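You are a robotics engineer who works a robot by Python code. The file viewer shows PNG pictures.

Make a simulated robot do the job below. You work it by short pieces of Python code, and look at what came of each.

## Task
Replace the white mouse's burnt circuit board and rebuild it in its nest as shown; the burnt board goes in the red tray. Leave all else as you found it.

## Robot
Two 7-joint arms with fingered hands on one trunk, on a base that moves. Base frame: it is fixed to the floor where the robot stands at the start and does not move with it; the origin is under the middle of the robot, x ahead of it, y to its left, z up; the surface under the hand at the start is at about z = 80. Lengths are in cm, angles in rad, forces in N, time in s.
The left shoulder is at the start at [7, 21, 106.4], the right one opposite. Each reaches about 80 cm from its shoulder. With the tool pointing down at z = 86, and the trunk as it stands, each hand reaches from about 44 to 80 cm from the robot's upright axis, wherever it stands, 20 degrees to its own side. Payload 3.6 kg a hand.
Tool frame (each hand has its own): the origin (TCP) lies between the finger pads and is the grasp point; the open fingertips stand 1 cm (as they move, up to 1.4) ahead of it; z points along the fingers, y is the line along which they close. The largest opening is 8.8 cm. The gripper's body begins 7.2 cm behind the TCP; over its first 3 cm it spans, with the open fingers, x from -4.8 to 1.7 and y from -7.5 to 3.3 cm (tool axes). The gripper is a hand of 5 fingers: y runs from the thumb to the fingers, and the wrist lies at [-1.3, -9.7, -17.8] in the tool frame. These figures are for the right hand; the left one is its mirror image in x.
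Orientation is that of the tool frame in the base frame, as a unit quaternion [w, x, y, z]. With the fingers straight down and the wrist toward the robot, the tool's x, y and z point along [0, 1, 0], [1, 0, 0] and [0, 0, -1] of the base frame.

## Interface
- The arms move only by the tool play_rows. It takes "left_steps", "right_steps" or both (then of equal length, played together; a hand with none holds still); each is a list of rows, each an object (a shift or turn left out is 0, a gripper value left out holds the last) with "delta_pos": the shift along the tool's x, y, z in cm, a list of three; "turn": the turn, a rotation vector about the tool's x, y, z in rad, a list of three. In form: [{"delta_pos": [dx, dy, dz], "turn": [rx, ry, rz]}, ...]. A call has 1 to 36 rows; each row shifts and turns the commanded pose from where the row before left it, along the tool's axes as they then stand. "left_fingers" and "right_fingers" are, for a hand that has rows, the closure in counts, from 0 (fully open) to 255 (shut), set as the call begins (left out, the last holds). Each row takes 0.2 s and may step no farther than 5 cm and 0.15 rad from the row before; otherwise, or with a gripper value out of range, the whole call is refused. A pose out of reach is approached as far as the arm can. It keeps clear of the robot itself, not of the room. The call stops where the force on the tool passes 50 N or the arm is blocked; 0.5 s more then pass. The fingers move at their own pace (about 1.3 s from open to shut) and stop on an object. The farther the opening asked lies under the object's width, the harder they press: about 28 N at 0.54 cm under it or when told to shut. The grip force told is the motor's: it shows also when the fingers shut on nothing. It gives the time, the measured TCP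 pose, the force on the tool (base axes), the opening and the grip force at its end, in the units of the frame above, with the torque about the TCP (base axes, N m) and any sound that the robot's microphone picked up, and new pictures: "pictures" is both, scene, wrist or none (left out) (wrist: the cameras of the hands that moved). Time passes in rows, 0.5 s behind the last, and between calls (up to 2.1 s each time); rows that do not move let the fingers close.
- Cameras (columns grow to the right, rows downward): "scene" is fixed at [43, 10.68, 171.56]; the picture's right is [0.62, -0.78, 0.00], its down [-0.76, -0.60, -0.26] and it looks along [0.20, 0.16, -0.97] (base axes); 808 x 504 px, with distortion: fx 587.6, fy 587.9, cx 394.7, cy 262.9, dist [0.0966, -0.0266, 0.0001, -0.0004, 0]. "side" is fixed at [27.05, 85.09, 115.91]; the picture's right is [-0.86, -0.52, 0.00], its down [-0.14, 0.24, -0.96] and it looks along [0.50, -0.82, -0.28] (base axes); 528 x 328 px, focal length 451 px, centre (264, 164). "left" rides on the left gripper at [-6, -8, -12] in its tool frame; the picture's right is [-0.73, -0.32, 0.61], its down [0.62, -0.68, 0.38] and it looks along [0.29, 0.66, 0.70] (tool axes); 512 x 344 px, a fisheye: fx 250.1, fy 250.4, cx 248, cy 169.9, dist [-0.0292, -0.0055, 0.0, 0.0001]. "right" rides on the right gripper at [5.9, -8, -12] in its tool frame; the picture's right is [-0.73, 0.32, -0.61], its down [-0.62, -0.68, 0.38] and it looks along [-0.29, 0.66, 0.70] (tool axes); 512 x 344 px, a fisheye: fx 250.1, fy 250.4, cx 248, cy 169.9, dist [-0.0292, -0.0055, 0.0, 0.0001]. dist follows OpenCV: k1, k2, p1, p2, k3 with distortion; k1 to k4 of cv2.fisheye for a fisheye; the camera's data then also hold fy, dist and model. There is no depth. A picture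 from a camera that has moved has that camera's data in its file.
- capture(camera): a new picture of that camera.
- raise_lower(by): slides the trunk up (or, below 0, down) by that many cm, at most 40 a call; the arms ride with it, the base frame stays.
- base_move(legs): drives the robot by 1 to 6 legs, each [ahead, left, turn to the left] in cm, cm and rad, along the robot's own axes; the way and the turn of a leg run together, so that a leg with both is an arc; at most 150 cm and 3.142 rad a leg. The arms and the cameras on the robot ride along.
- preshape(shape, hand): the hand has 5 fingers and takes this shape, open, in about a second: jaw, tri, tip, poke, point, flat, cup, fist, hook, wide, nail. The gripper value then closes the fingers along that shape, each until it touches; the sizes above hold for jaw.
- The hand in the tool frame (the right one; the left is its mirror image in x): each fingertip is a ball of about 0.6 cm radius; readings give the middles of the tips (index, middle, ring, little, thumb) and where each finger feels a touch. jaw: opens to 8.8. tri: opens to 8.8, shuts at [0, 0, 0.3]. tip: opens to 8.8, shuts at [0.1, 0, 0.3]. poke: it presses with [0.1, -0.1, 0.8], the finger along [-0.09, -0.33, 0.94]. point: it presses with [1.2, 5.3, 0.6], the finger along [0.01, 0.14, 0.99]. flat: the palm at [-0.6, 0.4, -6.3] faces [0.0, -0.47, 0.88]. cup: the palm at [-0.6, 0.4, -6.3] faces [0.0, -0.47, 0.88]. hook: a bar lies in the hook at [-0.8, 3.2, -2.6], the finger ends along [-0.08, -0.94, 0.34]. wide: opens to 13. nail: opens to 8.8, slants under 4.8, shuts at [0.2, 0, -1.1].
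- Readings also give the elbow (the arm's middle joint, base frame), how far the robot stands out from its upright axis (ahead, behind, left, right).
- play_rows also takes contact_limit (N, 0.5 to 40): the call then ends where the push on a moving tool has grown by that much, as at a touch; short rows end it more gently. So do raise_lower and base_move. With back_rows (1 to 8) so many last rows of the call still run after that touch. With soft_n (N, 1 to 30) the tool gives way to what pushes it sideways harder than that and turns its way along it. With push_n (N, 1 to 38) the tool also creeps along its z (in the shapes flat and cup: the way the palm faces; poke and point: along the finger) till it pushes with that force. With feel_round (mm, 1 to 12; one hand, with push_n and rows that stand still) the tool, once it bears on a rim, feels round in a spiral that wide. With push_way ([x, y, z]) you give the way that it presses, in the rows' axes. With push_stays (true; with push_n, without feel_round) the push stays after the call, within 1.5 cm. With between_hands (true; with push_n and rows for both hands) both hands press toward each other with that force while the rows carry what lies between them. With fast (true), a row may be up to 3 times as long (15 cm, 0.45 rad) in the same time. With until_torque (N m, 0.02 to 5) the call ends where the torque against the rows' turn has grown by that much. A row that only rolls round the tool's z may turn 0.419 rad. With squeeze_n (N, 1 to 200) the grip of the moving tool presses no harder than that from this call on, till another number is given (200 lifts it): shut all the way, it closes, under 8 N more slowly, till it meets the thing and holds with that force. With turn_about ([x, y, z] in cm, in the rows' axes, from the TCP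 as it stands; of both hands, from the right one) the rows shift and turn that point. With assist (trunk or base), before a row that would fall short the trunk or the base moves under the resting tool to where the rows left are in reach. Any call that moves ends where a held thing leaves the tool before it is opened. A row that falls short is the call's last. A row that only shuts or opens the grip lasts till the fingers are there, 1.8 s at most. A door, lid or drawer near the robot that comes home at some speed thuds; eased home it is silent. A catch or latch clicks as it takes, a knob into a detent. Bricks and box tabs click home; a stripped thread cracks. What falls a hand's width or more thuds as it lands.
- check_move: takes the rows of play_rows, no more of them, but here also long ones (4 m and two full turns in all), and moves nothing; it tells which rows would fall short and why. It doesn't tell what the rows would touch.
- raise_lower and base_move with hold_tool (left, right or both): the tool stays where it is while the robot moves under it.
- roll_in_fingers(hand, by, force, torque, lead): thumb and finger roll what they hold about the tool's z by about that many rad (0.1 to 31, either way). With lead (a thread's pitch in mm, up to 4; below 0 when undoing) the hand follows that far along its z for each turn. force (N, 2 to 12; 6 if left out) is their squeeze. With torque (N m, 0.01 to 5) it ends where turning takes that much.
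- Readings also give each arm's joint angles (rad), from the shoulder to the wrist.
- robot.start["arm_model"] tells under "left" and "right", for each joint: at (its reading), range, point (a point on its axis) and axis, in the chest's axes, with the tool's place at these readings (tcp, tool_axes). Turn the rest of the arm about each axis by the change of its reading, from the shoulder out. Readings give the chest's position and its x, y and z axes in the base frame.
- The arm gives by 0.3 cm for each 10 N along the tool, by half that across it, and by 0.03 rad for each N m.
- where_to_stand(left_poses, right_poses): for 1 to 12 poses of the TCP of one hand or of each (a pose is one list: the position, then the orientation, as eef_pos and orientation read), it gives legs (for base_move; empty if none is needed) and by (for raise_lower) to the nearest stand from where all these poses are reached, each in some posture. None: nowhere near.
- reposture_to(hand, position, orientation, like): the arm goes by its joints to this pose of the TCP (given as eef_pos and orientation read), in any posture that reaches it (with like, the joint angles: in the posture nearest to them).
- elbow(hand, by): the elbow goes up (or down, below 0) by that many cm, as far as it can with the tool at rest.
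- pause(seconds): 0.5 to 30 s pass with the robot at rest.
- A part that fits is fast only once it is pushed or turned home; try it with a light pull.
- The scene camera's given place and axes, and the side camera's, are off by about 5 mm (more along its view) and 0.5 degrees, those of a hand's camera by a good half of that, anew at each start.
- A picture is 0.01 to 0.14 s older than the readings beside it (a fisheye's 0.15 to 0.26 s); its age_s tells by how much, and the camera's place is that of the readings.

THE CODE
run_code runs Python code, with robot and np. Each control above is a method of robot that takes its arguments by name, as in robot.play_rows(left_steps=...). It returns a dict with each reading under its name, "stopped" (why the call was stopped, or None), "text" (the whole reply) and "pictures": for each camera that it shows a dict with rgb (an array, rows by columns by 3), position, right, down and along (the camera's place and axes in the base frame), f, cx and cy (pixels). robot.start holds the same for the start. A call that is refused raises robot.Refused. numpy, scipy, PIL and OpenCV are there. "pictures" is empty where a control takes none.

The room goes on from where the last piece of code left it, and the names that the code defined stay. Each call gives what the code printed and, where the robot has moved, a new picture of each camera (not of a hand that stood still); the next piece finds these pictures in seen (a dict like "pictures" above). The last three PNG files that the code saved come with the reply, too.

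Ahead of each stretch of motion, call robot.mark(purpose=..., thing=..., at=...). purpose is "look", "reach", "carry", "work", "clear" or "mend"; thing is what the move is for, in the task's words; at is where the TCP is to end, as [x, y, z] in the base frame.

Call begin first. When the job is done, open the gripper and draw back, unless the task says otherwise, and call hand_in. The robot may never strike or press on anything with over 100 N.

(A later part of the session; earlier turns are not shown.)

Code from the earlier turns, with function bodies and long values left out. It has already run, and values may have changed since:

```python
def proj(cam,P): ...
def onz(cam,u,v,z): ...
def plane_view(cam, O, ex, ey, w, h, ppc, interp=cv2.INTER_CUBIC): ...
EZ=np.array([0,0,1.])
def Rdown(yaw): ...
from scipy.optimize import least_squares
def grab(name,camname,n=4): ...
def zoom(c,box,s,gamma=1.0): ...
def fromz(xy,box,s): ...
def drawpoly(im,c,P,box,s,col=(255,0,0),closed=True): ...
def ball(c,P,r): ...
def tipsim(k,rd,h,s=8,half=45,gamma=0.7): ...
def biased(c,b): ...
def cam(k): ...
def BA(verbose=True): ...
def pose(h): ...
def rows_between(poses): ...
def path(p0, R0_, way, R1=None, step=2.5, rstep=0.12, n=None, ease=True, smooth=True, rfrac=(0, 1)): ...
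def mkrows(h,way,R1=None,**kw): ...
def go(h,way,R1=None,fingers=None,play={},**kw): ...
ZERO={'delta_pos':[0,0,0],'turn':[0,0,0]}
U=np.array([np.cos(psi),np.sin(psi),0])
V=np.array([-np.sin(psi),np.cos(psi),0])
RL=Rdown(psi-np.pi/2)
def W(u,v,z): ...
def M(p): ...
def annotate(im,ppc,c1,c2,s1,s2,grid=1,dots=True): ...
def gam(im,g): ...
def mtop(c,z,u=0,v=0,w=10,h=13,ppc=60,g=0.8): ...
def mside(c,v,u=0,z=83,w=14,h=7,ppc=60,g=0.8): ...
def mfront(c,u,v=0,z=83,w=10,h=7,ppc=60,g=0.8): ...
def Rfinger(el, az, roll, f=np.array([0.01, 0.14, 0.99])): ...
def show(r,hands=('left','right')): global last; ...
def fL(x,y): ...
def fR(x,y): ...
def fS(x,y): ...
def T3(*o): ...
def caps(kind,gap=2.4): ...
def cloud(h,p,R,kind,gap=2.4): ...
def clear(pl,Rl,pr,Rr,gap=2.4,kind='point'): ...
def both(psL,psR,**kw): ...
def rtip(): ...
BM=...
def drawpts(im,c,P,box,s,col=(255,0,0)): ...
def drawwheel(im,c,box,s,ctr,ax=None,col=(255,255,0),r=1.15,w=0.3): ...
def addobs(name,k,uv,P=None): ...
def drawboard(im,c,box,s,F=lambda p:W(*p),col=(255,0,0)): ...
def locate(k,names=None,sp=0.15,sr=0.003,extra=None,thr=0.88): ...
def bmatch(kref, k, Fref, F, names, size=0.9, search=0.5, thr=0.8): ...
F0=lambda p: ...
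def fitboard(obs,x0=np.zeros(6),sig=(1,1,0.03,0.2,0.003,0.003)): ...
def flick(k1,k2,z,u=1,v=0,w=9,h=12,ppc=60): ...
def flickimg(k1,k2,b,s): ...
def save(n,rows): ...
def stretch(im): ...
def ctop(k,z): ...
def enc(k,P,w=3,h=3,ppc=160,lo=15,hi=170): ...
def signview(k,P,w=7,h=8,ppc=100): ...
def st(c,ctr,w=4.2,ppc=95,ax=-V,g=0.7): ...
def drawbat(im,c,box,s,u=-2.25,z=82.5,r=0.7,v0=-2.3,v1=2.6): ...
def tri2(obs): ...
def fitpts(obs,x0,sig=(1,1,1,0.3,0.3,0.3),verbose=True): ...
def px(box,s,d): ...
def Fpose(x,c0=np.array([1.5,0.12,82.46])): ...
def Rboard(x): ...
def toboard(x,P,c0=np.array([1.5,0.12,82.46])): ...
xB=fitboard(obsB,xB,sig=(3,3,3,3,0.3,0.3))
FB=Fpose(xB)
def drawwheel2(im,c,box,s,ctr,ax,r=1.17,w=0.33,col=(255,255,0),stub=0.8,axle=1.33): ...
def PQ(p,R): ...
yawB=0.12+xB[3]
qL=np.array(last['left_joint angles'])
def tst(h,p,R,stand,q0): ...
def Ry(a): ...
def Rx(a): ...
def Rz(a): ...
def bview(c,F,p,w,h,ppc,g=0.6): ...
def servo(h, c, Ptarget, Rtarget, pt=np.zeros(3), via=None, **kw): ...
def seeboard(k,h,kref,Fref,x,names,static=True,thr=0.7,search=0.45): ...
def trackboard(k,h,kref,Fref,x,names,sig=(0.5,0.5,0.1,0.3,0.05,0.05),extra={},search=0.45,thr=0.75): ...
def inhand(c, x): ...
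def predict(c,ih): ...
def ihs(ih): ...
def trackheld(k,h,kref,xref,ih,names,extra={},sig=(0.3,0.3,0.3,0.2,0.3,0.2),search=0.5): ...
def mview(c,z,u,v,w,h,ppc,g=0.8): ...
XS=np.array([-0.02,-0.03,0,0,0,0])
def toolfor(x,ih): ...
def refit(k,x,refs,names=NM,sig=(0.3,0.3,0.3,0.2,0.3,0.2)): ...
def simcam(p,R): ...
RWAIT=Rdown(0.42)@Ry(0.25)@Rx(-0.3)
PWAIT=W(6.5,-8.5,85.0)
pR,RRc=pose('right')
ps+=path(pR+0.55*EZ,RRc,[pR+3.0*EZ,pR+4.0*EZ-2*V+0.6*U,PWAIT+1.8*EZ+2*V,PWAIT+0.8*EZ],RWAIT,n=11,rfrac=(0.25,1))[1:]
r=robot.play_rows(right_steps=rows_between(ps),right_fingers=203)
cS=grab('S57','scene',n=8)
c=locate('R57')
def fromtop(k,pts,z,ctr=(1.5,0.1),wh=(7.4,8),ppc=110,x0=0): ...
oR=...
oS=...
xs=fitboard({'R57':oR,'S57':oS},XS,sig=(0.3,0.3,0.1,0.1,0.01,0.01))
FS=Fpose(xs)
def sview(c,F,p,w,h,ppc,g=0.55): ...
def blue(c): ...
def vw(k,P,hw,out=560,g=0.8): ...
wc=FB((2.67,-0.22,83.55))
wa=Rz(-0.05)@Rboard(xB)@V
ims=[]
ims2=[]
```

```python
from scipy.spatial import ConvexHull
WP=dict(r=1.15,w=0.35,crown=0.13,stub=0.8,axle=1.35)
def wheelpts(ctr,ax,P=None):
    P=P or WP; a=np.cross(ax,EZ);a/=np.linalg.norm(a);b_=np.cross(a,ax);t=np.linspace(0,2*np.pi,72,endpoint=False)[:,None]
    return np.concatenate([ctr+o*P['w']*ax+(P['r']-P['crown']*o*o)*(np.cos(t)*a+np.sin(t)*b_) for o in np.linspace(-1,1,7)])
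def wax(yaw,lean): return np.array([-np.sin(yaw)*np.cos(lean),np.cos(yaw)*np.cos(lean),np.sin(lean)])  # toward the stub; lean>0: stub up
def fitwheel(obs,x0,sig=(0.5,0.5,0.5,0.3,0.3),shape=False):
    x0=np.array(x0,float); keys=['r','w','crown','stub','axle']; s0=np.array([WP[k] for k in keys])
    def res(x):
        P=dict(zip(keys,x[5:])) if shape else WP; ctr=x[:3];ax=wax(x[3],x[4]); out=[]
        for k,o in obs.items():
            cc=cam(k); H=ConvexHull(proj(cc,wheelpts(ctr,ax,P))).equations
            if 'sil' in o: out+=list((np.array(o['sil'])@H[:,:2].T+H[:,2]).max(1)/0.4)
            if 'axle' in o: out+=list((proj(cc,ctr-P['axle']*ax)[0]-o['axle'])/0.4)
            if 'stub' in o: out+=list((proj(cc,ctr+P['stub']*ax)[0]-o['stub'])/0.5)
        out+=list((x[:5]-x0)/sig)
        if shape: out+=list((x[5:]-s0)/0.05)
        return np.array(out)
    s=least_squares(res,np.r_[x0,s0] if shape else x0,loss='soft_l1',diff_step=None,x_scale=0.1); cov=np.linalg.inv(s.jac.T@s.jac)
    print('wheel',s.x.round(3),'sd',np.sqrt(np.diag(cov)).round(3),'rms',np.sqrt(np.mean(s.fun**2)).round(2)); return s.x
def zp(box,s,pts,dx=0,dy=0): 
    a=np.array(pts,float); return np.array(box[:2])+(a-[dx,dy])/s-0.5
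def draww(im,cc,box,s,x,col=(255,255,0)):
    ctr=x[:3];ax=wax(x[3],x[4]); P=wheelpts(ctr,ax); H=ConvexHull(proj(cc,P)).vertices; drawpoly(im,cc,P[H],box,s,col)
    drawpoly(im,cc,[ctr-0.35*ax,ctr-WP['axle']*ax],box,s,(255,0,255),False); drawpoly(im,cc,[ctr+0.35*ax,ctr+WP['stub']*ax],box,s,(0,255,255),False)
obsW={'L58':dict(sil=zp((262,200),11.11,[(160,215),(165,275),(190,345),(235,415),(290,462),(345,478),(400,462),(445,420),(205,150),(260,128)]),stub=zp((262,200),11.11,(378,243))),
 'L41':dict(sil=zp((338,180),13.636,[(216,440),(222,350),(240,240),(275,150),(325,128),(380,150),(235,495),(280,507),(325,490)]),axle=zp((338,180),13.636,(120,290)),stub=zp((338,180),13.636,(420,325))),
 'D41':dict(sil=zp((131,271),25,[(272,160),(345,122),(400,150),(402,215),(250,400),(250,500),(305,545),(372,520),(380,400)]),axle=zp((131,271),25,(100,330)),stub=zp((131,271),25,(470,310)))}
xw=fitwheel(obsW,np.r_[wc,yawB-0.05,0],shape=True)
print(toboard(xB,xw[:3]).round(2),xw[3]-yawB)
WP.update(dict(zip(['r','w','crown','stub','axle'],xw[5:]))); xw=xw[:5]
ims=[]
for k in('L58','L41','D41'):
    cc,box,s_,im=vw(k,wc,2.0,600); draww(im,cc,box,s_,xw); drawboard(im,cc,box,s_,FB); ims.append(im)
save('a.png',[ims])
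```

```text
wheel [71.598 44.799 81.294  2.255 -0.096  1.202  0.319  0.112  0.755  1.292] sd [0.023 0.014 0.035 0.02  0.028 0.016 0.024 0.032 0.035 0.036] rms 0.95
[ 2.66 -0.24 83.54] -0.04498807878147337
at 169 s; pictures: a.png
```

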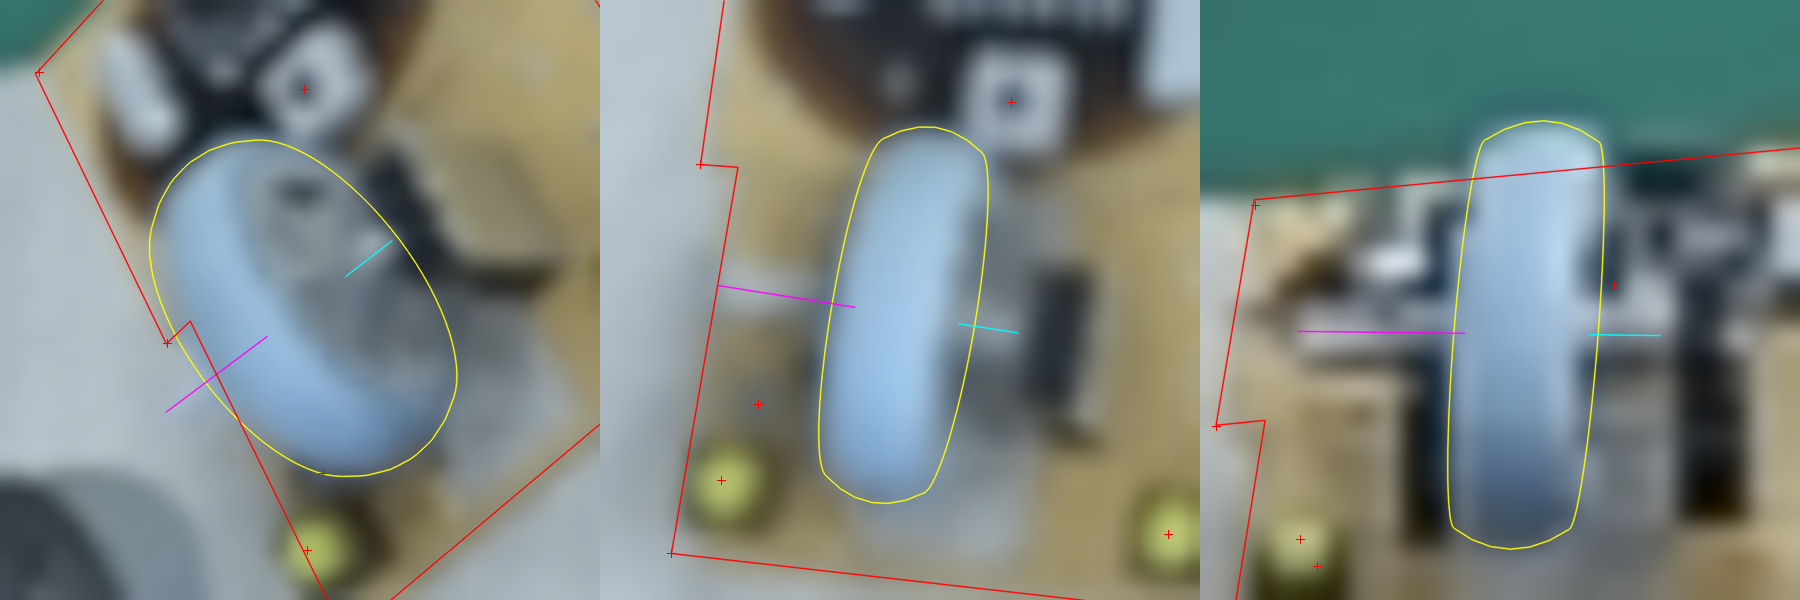

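```python
WP.update(r=1.19,w=0.325,crown=0.12,stub=0.77,axle=1.3)
NB=['bR','bL','pRL','RL','sL','dpi']
def locB(k):
    locate(k); o=bmatch('L41',k,FB,FB,NB,thr=0.6,size=0.9,search=0.35)
    c=locate(k,extra=[(FB(BM[n]),uv) for n,uv in o.items()]*2); print({n:(proj(c,FB(BM[n]))[0]-uv).round(1).tolist() for n,uv in o.items()}); return c
c=locB('L58')
xw=fitwheel(obsW,xw); print(toboard(xB,xw[:3]).round(2))
def Rwheel(x):
    ey=wax(x[3],x[4]); ex=np.cross(ey,EZ); ex/=np.linalg.norm(ex); return np.stack([ex,ey,np.cross(ex,ey)],1)
def Rgrip(x,pitch,roll): return Rwheel(x)@Rdown(np.pi)@Rx(pitch)@Ry(roll)
xseat=np.r_[FS((2.81,0.14,83.16)),0.12,0]
midW=np.array([0,-0.13,0.33]); H=0.28
RP=Rgrip(xw,-0.05,0.25); PP=xw[:3]+H*Rwheel(xw)[:,2]-RP@midW
R2=Rgrip(xseat,-0.15,0.25); P2=xseat[:3]+H*EZ-0.35*V-R2@midW
pL,RLc=pose('left')
ps=path(pL,RLc,[PP],RP,n=3,ease=False)
ps+=path(*ps[-1],[PP+5*EZ,P2+5*EZ,P2+2.5*EZ],R2,n=20,ease=False)[1:]
ps+=path(*ps[-1],[P2],n=2)[1:]
r=robot.check_move(left_steps=rows_between(ps)); print(r['text'][:600])
for cz in (106.3,110,114): print(cz,tst('left',P2,R2,(14.96,16.29,0,cz),np.array([1.89,0.14,-2.24,1.35,2.64,-1.41,-2.23]))[:3])
print(last['text'].split('chest position')[1][:40])
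```

```text
L58 15 med 0.10 corr [ 0.041 -0.034  0.09  -0.001 -0.001  0.002] sd [0.02 0.01 0.02] tcp M [18.43 23.72 84.83]
L58 27 med 0.13 corr [ 0.073 -0.037  0.095 -0.001 -0.     0.001] sd [0.01 0.01 0.02] tcp M [18.46 23.71 84.84]
{'bR': [-0.1, -0.3], 'bL': [-0.2, -0.3], 'pRL': [-0.0, 0.0], 'RL': [-0.1, 0.5], 'sL': [-0.0, 0.0], 'dpi': [-0.0, 0.0]}
wheel [71.59  44.799 81.324  2.256 -0.088] sd [0.021 0.013 0.031 0.017 0.022] rms 1.02
[ 2.66 -0.23 83.58]
left hand would fall short: row 23 (row 23: joint 5, 6 at its end (1 is at the shoulder); short by 0.7 cm and 0.052 rad; another posture of the arm reaches the last pose; with assist the robot looks for a place from which the rows are in reach)
left fingertips at the last pose, as now bent (base frame): [[56.5, 18.7, 83.8], [59.6, 19.5, 87.7], [60.2, 18.3, 88.6], [60.5, 17.6, 89.4], [61.0, 19.3, 83.2]]
106.3 (array([ 1.760508  ,  0.27958263, -2.11878166,  1.30986184,  2.69726791,
       -1.41372   , -2.3934208 ]), np.float64(2.34), array([1.21, 0.68, 0.45, 1.2 , 0.17, 0.  , 0.61]))
110 (array([ 1.68331721,  0.26237412, -2.12976441,  1.27140837,  2.65738318,
       -1.41372   , -2.42736264]), np.float64(1.11), array([1.28, 0.66, 0.44, 1.24, 0.2 , 0.  , 0.57]))
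114 (array([ 1.59468334,  0.23793225, -2.13694694,  1.20818559,  2.6159246 ,
       -1.41372   , -2.46721818]), np.float64(0.19), array([1.37, 0.64, 0.43, 1.17, 0.25, 0.  , 0.53]))
: [15.51, 16.2, 106.71]
chest axes: [[1.
at 169 s; pictures: scene, side
```

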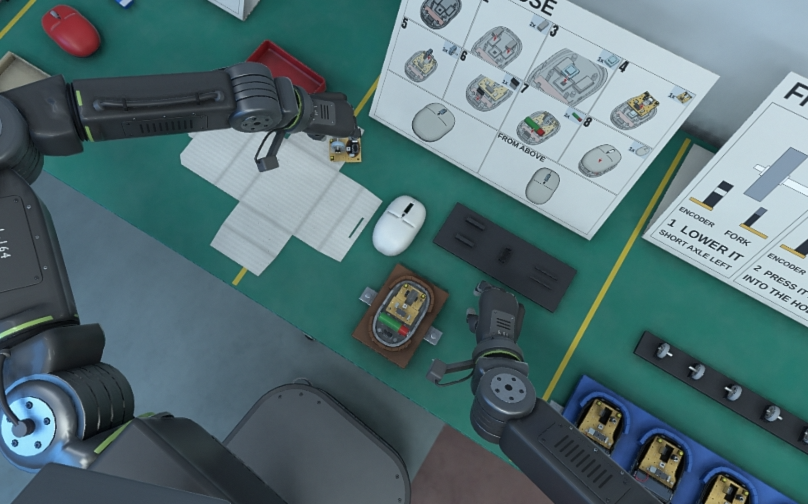

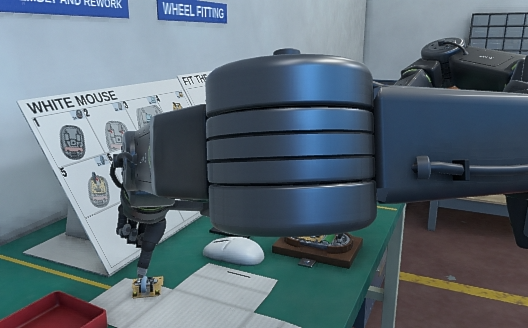

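```python
qb=np.array([1.76,0.28,-2.12,1.31,2.6,-1.3,-2.3]); qR=np.array(last['right_joint angles'])
for stand in [(15.5,16.2,0,118),(15.5,16.2,0,124),(15.5,16.2,0,130),(21,16.2,0,106.7),(21,16.2,0,118),(21,10,0,112),(15.5,8,0,118),(21,16.2,-0.3,112),(15.5,16.2,-0.3,118),(15.5,16.2,-0.5,112)]:
    out=[]
    for roll in(0.25,0.45):
        R2=Rgrip(xseat,-0.15,roll); P2=xseat[:3]+H*EZ-0.35*V-R2@midW
        for dz in(0,3):
            q,err,mg,P=tst('left',P2+dz*EZ,R2,stand,qb); out.append((float(err),float(mg.min()),int(mg.argmin())+1))
    o2=[]
    for h,p,R,q0 in(('left',PP,RP,qL),('right',PWAIT,RWAIT,qR),('left',np.array([74,60,82.]),Rdown(-0.9),qL),('left',W(13,7.9,81.2),RL,qL)):
        q,err,mg,P=tst(h,p,R,stand,q0); o2.append((float(err),float(mg.min())))
    print(stand,out,'|',o2)
```

```text
(15.5, 16.2, 0, 118) [(0.0, 0.03, 6), (0.0, 0.02, 6), (0.0, 0.07, 6), (0.0, 0.07, 6)] | [(0.0, 0.73), (0.0, 0.09), (0.0, 0.34), (0.0, 0.67)]
(15.5, 16.2, 0, 124) [(0.0, 0.02, 6), (0.0, 0.03, 6), (0.0, 0.07, 6), (0.0, 0.07, 6)] | [(0.0, 0.59), (0.0, 0.06), (1.55, 0.35), (0.0, 0.69)]
(15.5, 16.2, 0, 130) [(1.24, 0.0, 6), (0.0, 0.01, 6), (0.0, 0.01, 6), (0.0, 0.05, 6)] | [(0.0, 0.59), (0.0, 0.06), (4.39, 0.35), (0.0, 0.68)]
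(21, 16.2, 0, 106.7) [(0.0, 0.09, 6), (0.0, 0.06, 6), (0.0, 0.15, 6), (0.0, 0.12, 6)] | [(0.0, 0.49), (0.0, 0.09), (0.0, 0.41), (0.0, 0.63)]
(21, 16.2, 0, 118) [(0.0, 0.17, 6), (0.0, 0.16, 6), (0.0, 0.22, 6), (0.0, 0.21, 6)] | [(0.0, 0.67), (0.0, 0.01), (0.0, 0.51), (0.0, 0.75)]
(21, 10, 0, 112) [(0.0, 0.11, 6), (0.0, 0.08, 6), (0.0, 0.14, 6), (0.0, 0.12, 6)] | [(0.0, 0.67), (3.15, 0.0), (0.0, 0.29), (0.0, 0.63)]
(15.5, 8, 0, 118) [(0.0, 0.01, 6), (0.27, 0.0, 6), (0.0, 0.02, 6), (0.0, 0.01, 6)] | [(0.0, 0.77), (3.82, 0.0), (3.97, 0.19), (0.0, 0.57)]
(21, 16.2, -0.3, 112) [(0.0, 0.24, 6), (0.0, 0.21, 6), (0.0, 0.28, 6), (0.0, 0.26, 6)] | [(0.0, 0.4), (0.0, 0.14), (0.0, 0.48), (0.0, 0.51)]
(15.5, 16.2, -0.3, 118) [(0.0, 0.17, 6), (0.0, 0.15, 6), (0.0, 0.21, 6), (0.0, 0.19, 6)] | [(0.0, 0.7), (0.0, 0.17), (0.0, 0.45), (0.0, 0.78)]
(15.5, 16.2, -0.5, 112) [(0.0, 0.15, 6), (0.0, 0.12, 6), (0.0, 0.2, 6), (0.0, 0.17, 6)] | [(0.0, 0.53), (0.0, 0.35), (0.0, 0.4), (0.0, 0.61)]
at 169 s; pictures: none, as the robot has not moved
```

```python
c34=cam('R34')
print('legs',[onz(c34,u,v,0).round(0) for u,v in[(145,316),(87,162)]])
cS=cam('S58')
for z in(15,25,35): print(z,[onz(cS,u,v,z).round(0)[:2] for u,v in[(300,380),(322,383),(408,462),(411,500),(265,395),(220,447)]])
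print('edge',[onz(cS,u,v,79.9).round(1)[:2] for u,v in[(240,292),(440,425)]])
for stand in [(20.5,16.2,-0.3,106.7),(19.5,16.2,-0.35,106.7),(18,16.2,-0.4,106.7),(21,16.2,-0.2,106.7)]:
    out=[]
    for roll in(0.25,0.35):
        R2=Rgrip(xseat,-0.15,roll); P2=xseat[:3]+H*EZ-0.35*V-R2@midW
        for dz in(0,3):
            q,err,mg,P=tst('left',P2+dz*EZ,R2,stand,qb); out.append((float(err),float(mg.min()),int(mg.argmin())+1))
    o2=[]
    for h,p,R,q0 in(('left',PP,RP,qL),('right',PWAIT,RWAIT,qR),('left',np.array([74,60,82.]),Rdown(-0.9),qL),('left',W(13,7.9,81.2),RL,qL),('left',W(0.5,0.2,83.5),RL,qL)):
        q,err,mg,P=tst(h,p,R,stand,q0); o2.append((float(err),float(mg.min())))
    print(stand,out,'|',o2)
print(last['text'])
save('a.png',[[zoom(c34,(0,0,256,344),3,0.7),zoom(cam('D16'),(330,150,528,328),5,0.7)]])
```

```text
legs [array([47., 43.,  0.]), array([ 35., 149.,   0.])]
15 [array([36., 35.]), array([39., 30.]), array([37.,  1.]), array([31., -5.]), array([27., 39.]), array([11., 40.])]
25 [array([36., 33.]), array([39., 29.]), array([38.,  1.]), array([32., -4.]), array([28., 38.]), array([13., 38.])]
35 [array([37., 32.]), array([39., 27.]), array([38.,  2.]), array([32., -3.]), array([29., 36.]), array([15., 36.])]
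edge [array([43. , 41.1]), array([46.6,  4.1])]
(20.5, 16.2, -0.3, 106.7) [(0.0, 0.17, 6), (0.0, 0.14, 6), (0.0, 0.2, 6), (0.0, 0.16, 6)] | [(0.0, 0.35), (0.0, 0.25), (0.0, 0.39), (0.0, 0.46), (0.0, 0.02)]
(19.5, 16.2, -0.35, 106.7) [(0.0, 0.16, 6), (0.0, 0.12, 6), (0.0, 0.19, 6), (0.0, 0.15, 6)] | [(0.0, 0.36), (0.0, 0.29), (0.0, 0.38), (0.0, 0.47), (0.0, 0.02)]
(18, 16.2, -0.4, 106.7) [(0.0, 0.14, 6), (0.0, 0.1, 6), (0.0, 0.16, 6), (0.0, 0.12, 6)] | [(0.0, 0.4), (0.0, 0.34), (0.0, 0.36), (0.0, 0.5), (0.0, 0.04)]
(21, 16.2, -0.2, 106.7) [(0.0, 0.16, 6), (0.0, 0.13, 6), (0.0, 0.19, 6), (0.0, 0.16, 6)] | [(0.0, 0.37), (0.0, 0.2), (0.0, 0.4), (0.0, 0.51), (0.0, 0.08)]
t: 168.6
left_eef_pos: [71.47, 44.61, 84.74]
left_orientation: [-0.044, 0.927, 0.354, 0.116]
left_contact_force: [0.4, -0.6, 0.0]
left_wrist_torque: [0.03, -0.03, 0.0]
left_finger_gap: 3.29
left_gripper_force: 0.1
left_shape: tip
left_fingertips: [[-0.01, 2.18, 0.37], [0.7, -0.29, -3.87], [2.14, -0.59, -4.59], [3.07, -0.66, -5.18], [0.01, -2.45, 0.31]]
left_joint angles: [1.869, 1.117, -2.086, 1.775, 1.55, -0.623, -0.248]
left_elbow: [37.79, 63.59, 109.74]
right_eef_pos: [63.46, 11.21, 85.22]
right_orientation: [-0.02, 0.553, 0.811, 0.188]
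right_contact_force: [-0.4, 0.1, -0.6]
right_wrist_torque: [0.0, -0.05, 0.0]
right_finger_gap: 2.0
right_gripper_force: 0.1
right_shape: tip
right_fingertips: [[0.09, 1.49, 0.33], [-0.77, -0.32, -4.0], [-2.0, -0.62, -4.65], [-3.09, -0.69, -5.17], [0.0, -1.61, 0.36]]
right_joint angles: [1.787, 0.792, -2.105, 2.243, -2.782, 0.766, -1.328]
right_elbow: [45.26, -24.91, 110.21]
right joints allow a turn about the tool's z of: [6.283, -1.571]
trunk travel left (down, up): [-60.0, 34.0]
robot x, y, heading: [15.26, 15.78, -0.001]
stands out: [60.1, 26.7, 54.8, 48.4]
chest position: [15.51, 16.2, 106.71]
chest axes: [[1.0, -0.0034, -0.0028], [0.0034, 1.0, -0.0007], [0.0028, 0.0007, 1.0]]
at 169 s; pictures: a.png
```

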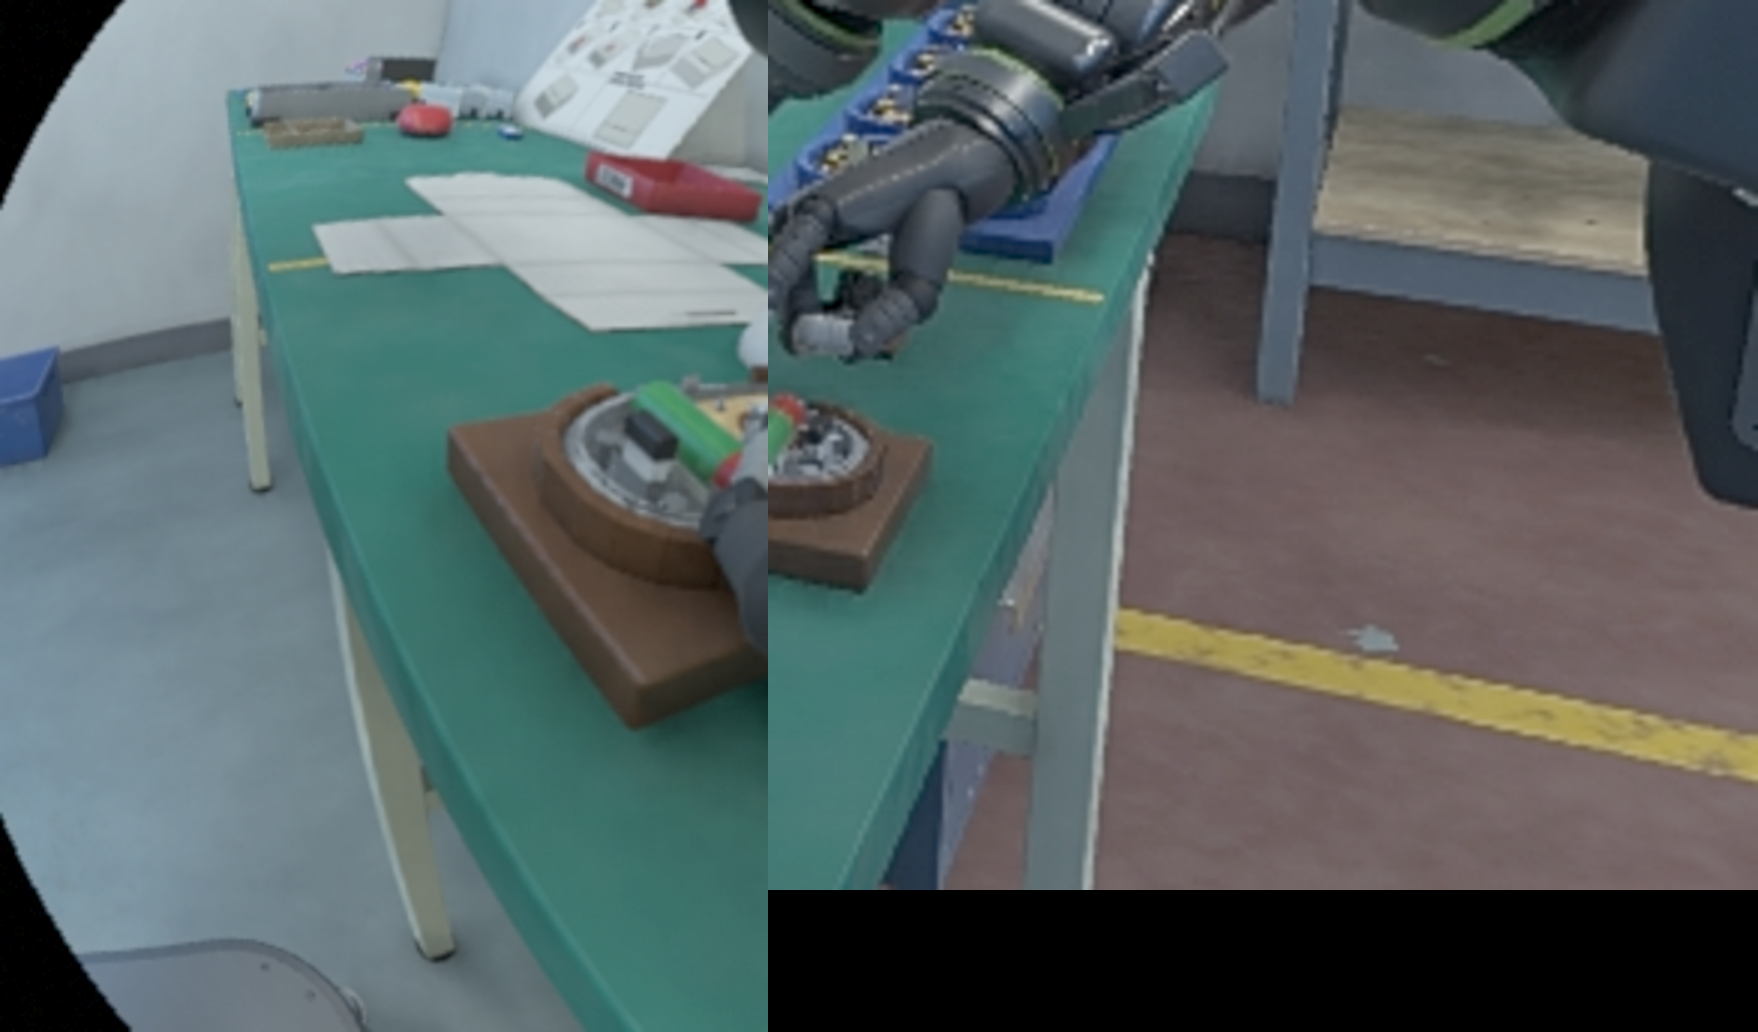

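```python
for stand in [(15.5,16.2,0,106.7),(18,16.2,-0.25,114),(19,16.2,-0.2,114),(19,16.2,-0.25,117),(17,16.2,-0.3,117),(15.5,16.2,-0.3,117),(20,12,-0.2,117),(20,20,-0.2,117),(20,16.2,0,117)]:
    out=[]
    for roll in(0.3,):
        R2=Rgrip(xseat,-0.15,roll); P2=xseat[:3]+H*EZ-0.35*V-R2@midW
        for dz in(0,3):
            q,err,mg,P=tst('left',P2+dz*EZ,R2,stand,qb); out.append((float(err),float(mg.min()),int(mg.argmin())+1))
    o2=[]
    for h,p,R,q0 in(('left',PP,RP,qL),('right',PWAIT,RWAIT,qR),('left',np.array([74,60,81.5]),Rdown(-0.9),qL),('left',W(13,7.9,81.2),RL,qL),('left',W(0.5,0.2,83.5),RL,qL)):
        q,err,mg,P=tst(h,p,R,stand,q0); o2.append((float(err),float(mg.min()),int(mg.argmin())+1))
    print(stand,out,'|',o2)
```

```text
(15.5, 16.2, 0, 106.7) [(0.97, 0.0, 6), (2.14, 0.0, 6)] | [(0.0, 0.72, 4), (0.0, 0.23, 5), (0.0, 0.32, 6), (0.0, 0.56, 6), (0.0, 0.45, 4)]
(18, 16.2, -0.25, 114) [(0.0, 0.2, 6), (0.0, 0.17, 6)] | [(0.0, 0.55, 4), (0.0, 0.15, 5), (0.0, 0.41, 5), (0.0, 0.69, 4), (0.0, 0.24, 4)]
(19, 16.2, -0.2, 114) [(0.0, 0.2, 6), (0.0, 0.18, 6)] | [(0.0, 0.54, 4), (0.0, 0.11, 5), (0.0, 0.46, 5), (0.0, 0.69, 4), (0.0, 0.24, 4)]
(19, 16.2, -0.25, 117) [(0.0, 0.24, 6), (0.0, 0.22, 6)] | [(0.0, 0.58, 4), (0.0, 0.1, 5), (0.0, 0.38, 5), (0.0, 0.71, 4), (0.0, 0.26, 4)]
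(17, 16.2, -0.3, 117) [(0.0, 0.21, 6), (0.0, 0.19, 6)] | [(0.0, 0.63, 4), (0.0, 0.16, 5), (0.0, 0.37, 5), (0.0, 0.76, 3), (0.0, 0.29, 4)]
(15.5, 16.2, -0.3, 117) [(0.0, 0.18, 6), (0.0, 0.16, 6)] | [(0.0, 0.68, 4), (0.0, 0.18, 5), (0.0, 0.44, 5), (0.0, 0.77, 3), (0.0, 0.34, 4)]
(20, 12, -0.2, 117) [(0.0, 0.21, 6), (0.0, 0.19, 6)] | [(0.0, 0.64, 4), (1.17, 0.0, 5), (0.0, 0.41, 6), (0.0, 0.73, 4), (0.0, 0.24, 4)]
(20, 20, -0.2, 117) [(0.0, 0.26, 6), (0.0, 0.24, 6)] | [(0.0, 0.51, 4), (0.0, 0.16, 5), (0.0, 0.48, 5), (0.0, 0.7, 4), (0.0, 0.3, 4)]
(20, 16.2, 0, 117) [(0.0, 0.16, 6), (0.0, 0.14, 6)] | [(0.0, 0.68, 4), (0.0, 0.03, 5), (0.0, 0.49, 6), (0.0, 0.74, 6), (0.0, 0.41, 4)]
at 169 s; pictures: none, as the robot has not moved
```

```python
robot.mark(purpose='reach',thing='wheel',at=[float(a) for a in PP])
r=robot.raise_lower(by=8,hold_tool='both'); show(r)
r=robot.base_move(legs=[[3.5,1.8,-0.22]],hold_tool='both'); show(r)
print([l for l in r['text'].split('\n') if l.startswith(('robot x','chest pos'))])
grab('L59','left',n=8); c=locB('L59'); grab('R59','right',n=8); locate('R59')
cc,box,s_,im=vw('L59',xw[:3],4.5,900); draww(im,cc,box,s_,xw); drawboard(im,cc,box,s_,FB); save('a.png',[[im]])
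```

```text
t 170.4 stopped: None
  left [71.56, 44.58, 84.93] M [18.48 23.72 84.93] [-0.045, 0.927, 0.353, 0.115] F [0.2, 1.1, 0.2] T [0.01, 0.03, 0.0] gap 3.29 grip 0.0 q [1.709, 1.061, -2.135, 1.705, 1.429, -0.443, -0.185]
  right [63.51, 11.17, 85.17] M [ 6.49 -8.49 85.17] [-0.02, 0.554, 0.811, 0.187] F [-0.7, -0.1, 0.3] T [0.03, -0.02, 0.0] gap 2.0 grip 0.1 q [1.049, 0.846, -1.522, 2.131, -2.868, 0.829, -1.758]
t 173.1 stopped: None
  left [71.43, 44.65, 84.76] M [18.36 23.8  84.76] [-0.043, 0.927, 0.353, 0.117] F [-0.4, -0.5, -0.6] T [0.02, 0.01, 0.02] gap 3.29 grip 0.0 q [1.723, 1.548, -2.126, 2.025, 1.134, -0.543, -0.023]
  right [63.51, 11.3, 85.17] M [ 6.51 -8.36 85.17] [-0.023, 0.551, 0.812, 0.189] F [0.4, 0.1, 0.6] T [-0.02, 0.02, -0.01] gap 2.0 grip 0.1 q [1.082, 0.651, -1.574, 2.093, -2.812, 0.806, -1.861]
['robot x, y, heading: [18.56, 17.82, -0.224]', 'chest position: [19.1, 17.69, 114.38]']
L59 15 med 0.10 corr [ 0.034  0.011  0.052 -0.003 -0.001  0.002] sd [0.02 0.01 0.02] tcp M [18.4  23.81 84.81]
L59 27 med 0.28 corr [ 0.063  0.005  0.054 -0.003 -0.001  0.001] sd [0.02 0.01 0.02] tcp M [18.42 23.8  84.81]
{'bR': [-0.2, -0.2], 'bL': [-0.2, -0.3], 'pRL': [0.3, 0.1], 'RL': [0.1, 0.3], 'sL': [-0.2, -0.2], 'dpi': [-0.1, 0.1]}
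R59 26 med 0.15 corr [-0.147 -0.027  0.052 -0.    -0.001 -0.002] sd [0.01 0.01 0.03] tcp M [ 6.29 -8.43 85.35]
at 173 s; pictures: scene, side, a.png
```

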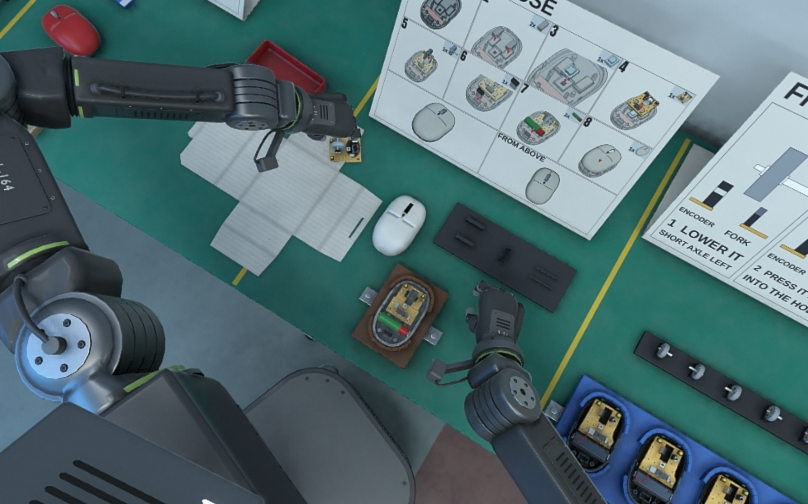

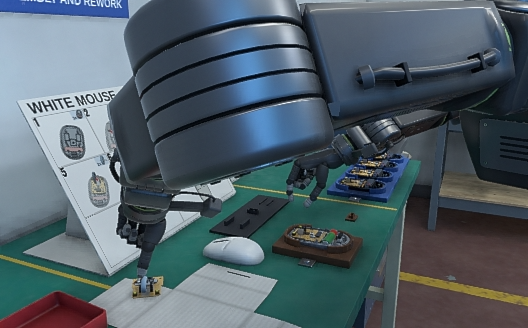

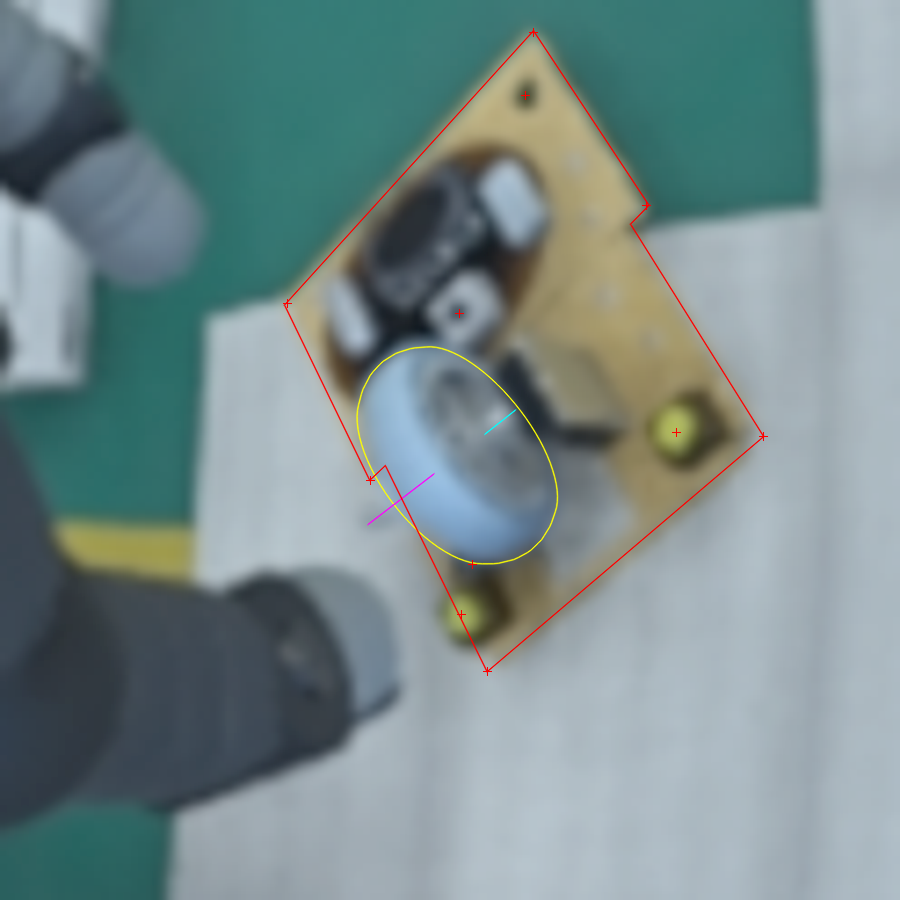

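```python
RP=Rgrip(xw,-0.05,0.25); GP=xw[:3]+H*Rwheel(xw)[:,2]
rows=servo('left',c,GP+0.05*EZ,RP,midW,via=lambda d:[d*[1,1,0.35]],n=7,rfrac=(0,0.6))
r=robot.play_rows(left_steps=rows,contact_limit=2.5); show(r,('left',)); print(r['left_fingertips'])
grab('L60','left',n=8); c=locB('L60'); cD=grab('D60','side',n=8)
def tipsw(c,x,h='left'):
    out=[]
    for i in (0,4):
        P=c['tcp']+c['Rt']@np.array(last[h+'_fingertips'][i]); out.append(P); print('tip in wheel frame',(Rwheel(x).T@(P-x[:3])).round(2))
    return out
TPs=tipsw(c,xw); ims=[]
for k,hw in(('L60',4.0),('D60',3.0)):
    cc,box,s_,im=vw(k,xw[:3],hw,880); draww(im,cc,box,s_,xw)
    for P in TPs: drawpoly(im,cc,ball(cc,P,0.55),box,s_,(0,255,255))
    ims.append(im)
save('a.png',[ims])
```

```text
t 175.0 stopped: None
  left [71.56, 44.6, 81.94] M [18.48 23.74 81.94] [-0.033, 0.928, 0.332, 0.167] F [-0.2, 0.5, 0.1] T [0.01, -0.01, -0.01] gap 3.29 grip 0.1 q [1.63, 1.525, -2.168, 2.014, 0.806, -0.389, 0.183]
[[-0.01, 2.18, 0.37], [0.7, -0.29, -3.87], [2.14, -0.59, -4.59], [3.07, -0.66, -5.18], [0.01, -2.45, 0.31]]
L60 15 med 0.16 corr [-0.027 -0.027  0.04  -0.003 -0.002  0.001] sd [0.02 0.01 0.02] tcp M [18.45 23.71 81.98]
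L60 23 med 0.20 corr [-0.025 -0.008  0.092 -0.001 -0.001  0.001] sd [0.02 0.01 0.02] tcp M [18.46 23.73 82.03]
{'pRL': [-0.1, -0.1], 'RL': [-0.0, 0.2], 'sL': [-0.4, -0.5], 'dpi': [-0.1, 0.3]}
tip in wheel frame [-2.32  0.03  0.47]
tip in wheel frame [2.31 0.02 0.3 ]
at 175 s; pictures: scene, left, side, a.png
```

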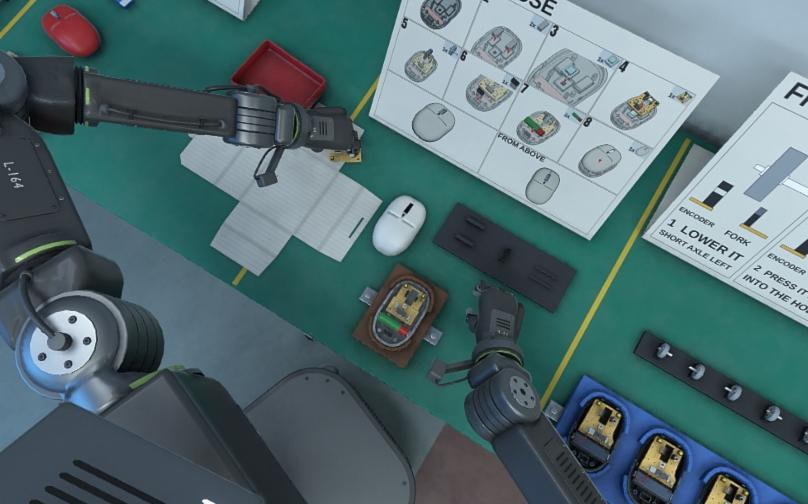

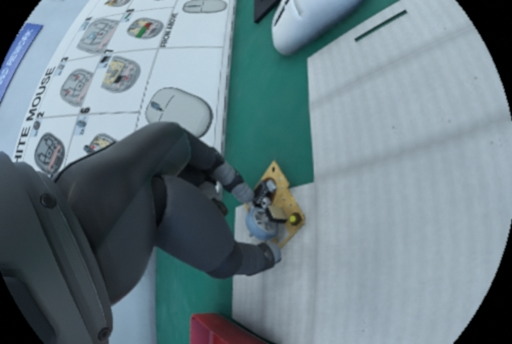

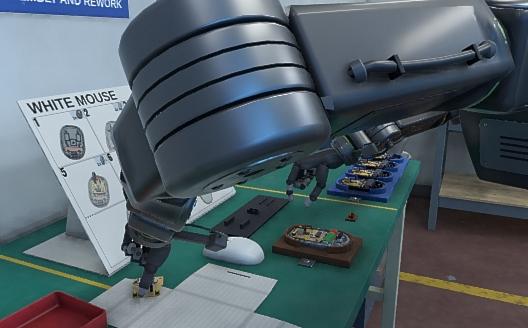

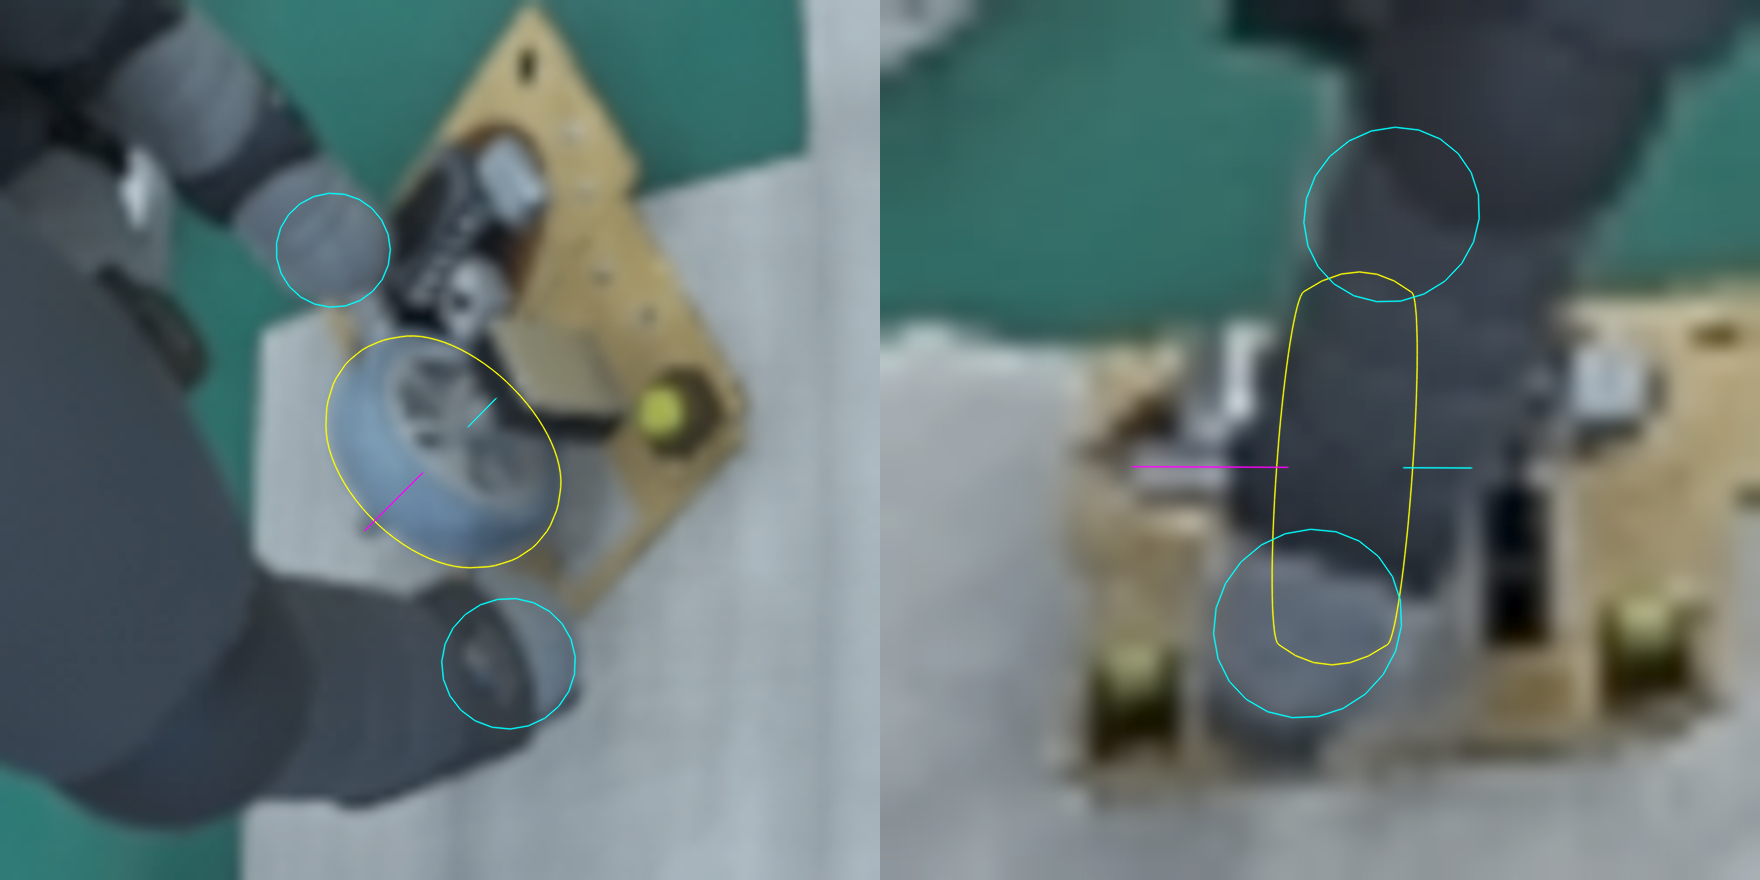

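```python
pL,RLc=pose('left')
rows=rows_between(path(pL,RLc,[pL-0.17*Rwheel(xw)[:,2]],n=2,ease=False))+[dict(ZERO)]*3
r=robot.play_rows(left_steps=rows,left_fingers=255,squeeze_n=3); show(r,('left',)); print(r['left_fingertips'])
grab('L61','left',n=8); c=locB('L61'); cD=grab('D61','side',n=8)
TPs=tipsw(c,xw); ims=[]
for k,hw in(('L61',3.0),('D61',3.0)):
    cc,box,s_,im=vw(k,xw[:3],hw,880); draww(im,cc,box,s_,xw); print(k,box,s_)
    for P in TPs: drawpoly(im,cc,ball(cc,P,0.55),box,s_,(0,255,255))
    ims.append(im)
save('a.png',[ims])
```

```text
t 176.5 stopped: None
  left [71.41, 44.53, 81.74] M [18.33 23.69 81.74] [-0.033, 0.928, 0.332, 0.167] F [-0.1, 0.3, 2.0] T [-0.01, 0.01, 0.04] gap 1.62 grip 2.8 q [1.625, 1.525, -2.169, 2.014, 0.794, -0.386, 0.194]
  | left_mean force: [0.01, 0.16, 1.35]
  | left_touch: [[-0.01, 1.06, 0.46], -, -, -, [0.04, -1.16, 0.39]]
  | right_mean force: [-0.04, -0.14, 0.11]
[[-0.02, 1.46, 0.39], [0.69, -0.35, -4.4], [2.1, -0.58, -4.95], [3.07, -0.63, -5.6], [0.08, -1.6, 0.23]]
L61 15 med 0.19 corr [ 0.034  0.035 -0.02  -0.003 -0.002  0.002] sd [0.02 0.02 0.02] tcp M [18.37 23.72 81.72]
L61 21 med 0.30 corr [ 0.032  0.058  0.005 -0.002 -0.001  0.001] sd [0.02 0.01 0.02] tcp M [18.37 23.74 81.74]
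{'pRL': [-0.1, 0.3], 'RL': [0.2, 0.2], 'sL': [-0.3, -0.6]}
tip in wheel frame [-1.55  0.13  0.14]
tip in wheel frame [1.52 0.07 0.15]
L61 (209, 176, 303, 270) 9.361702127659575
D61 (124, 264, 162, 302) 23.157894736842106
at 177 s; pictures: scene, left, side, a.png
```

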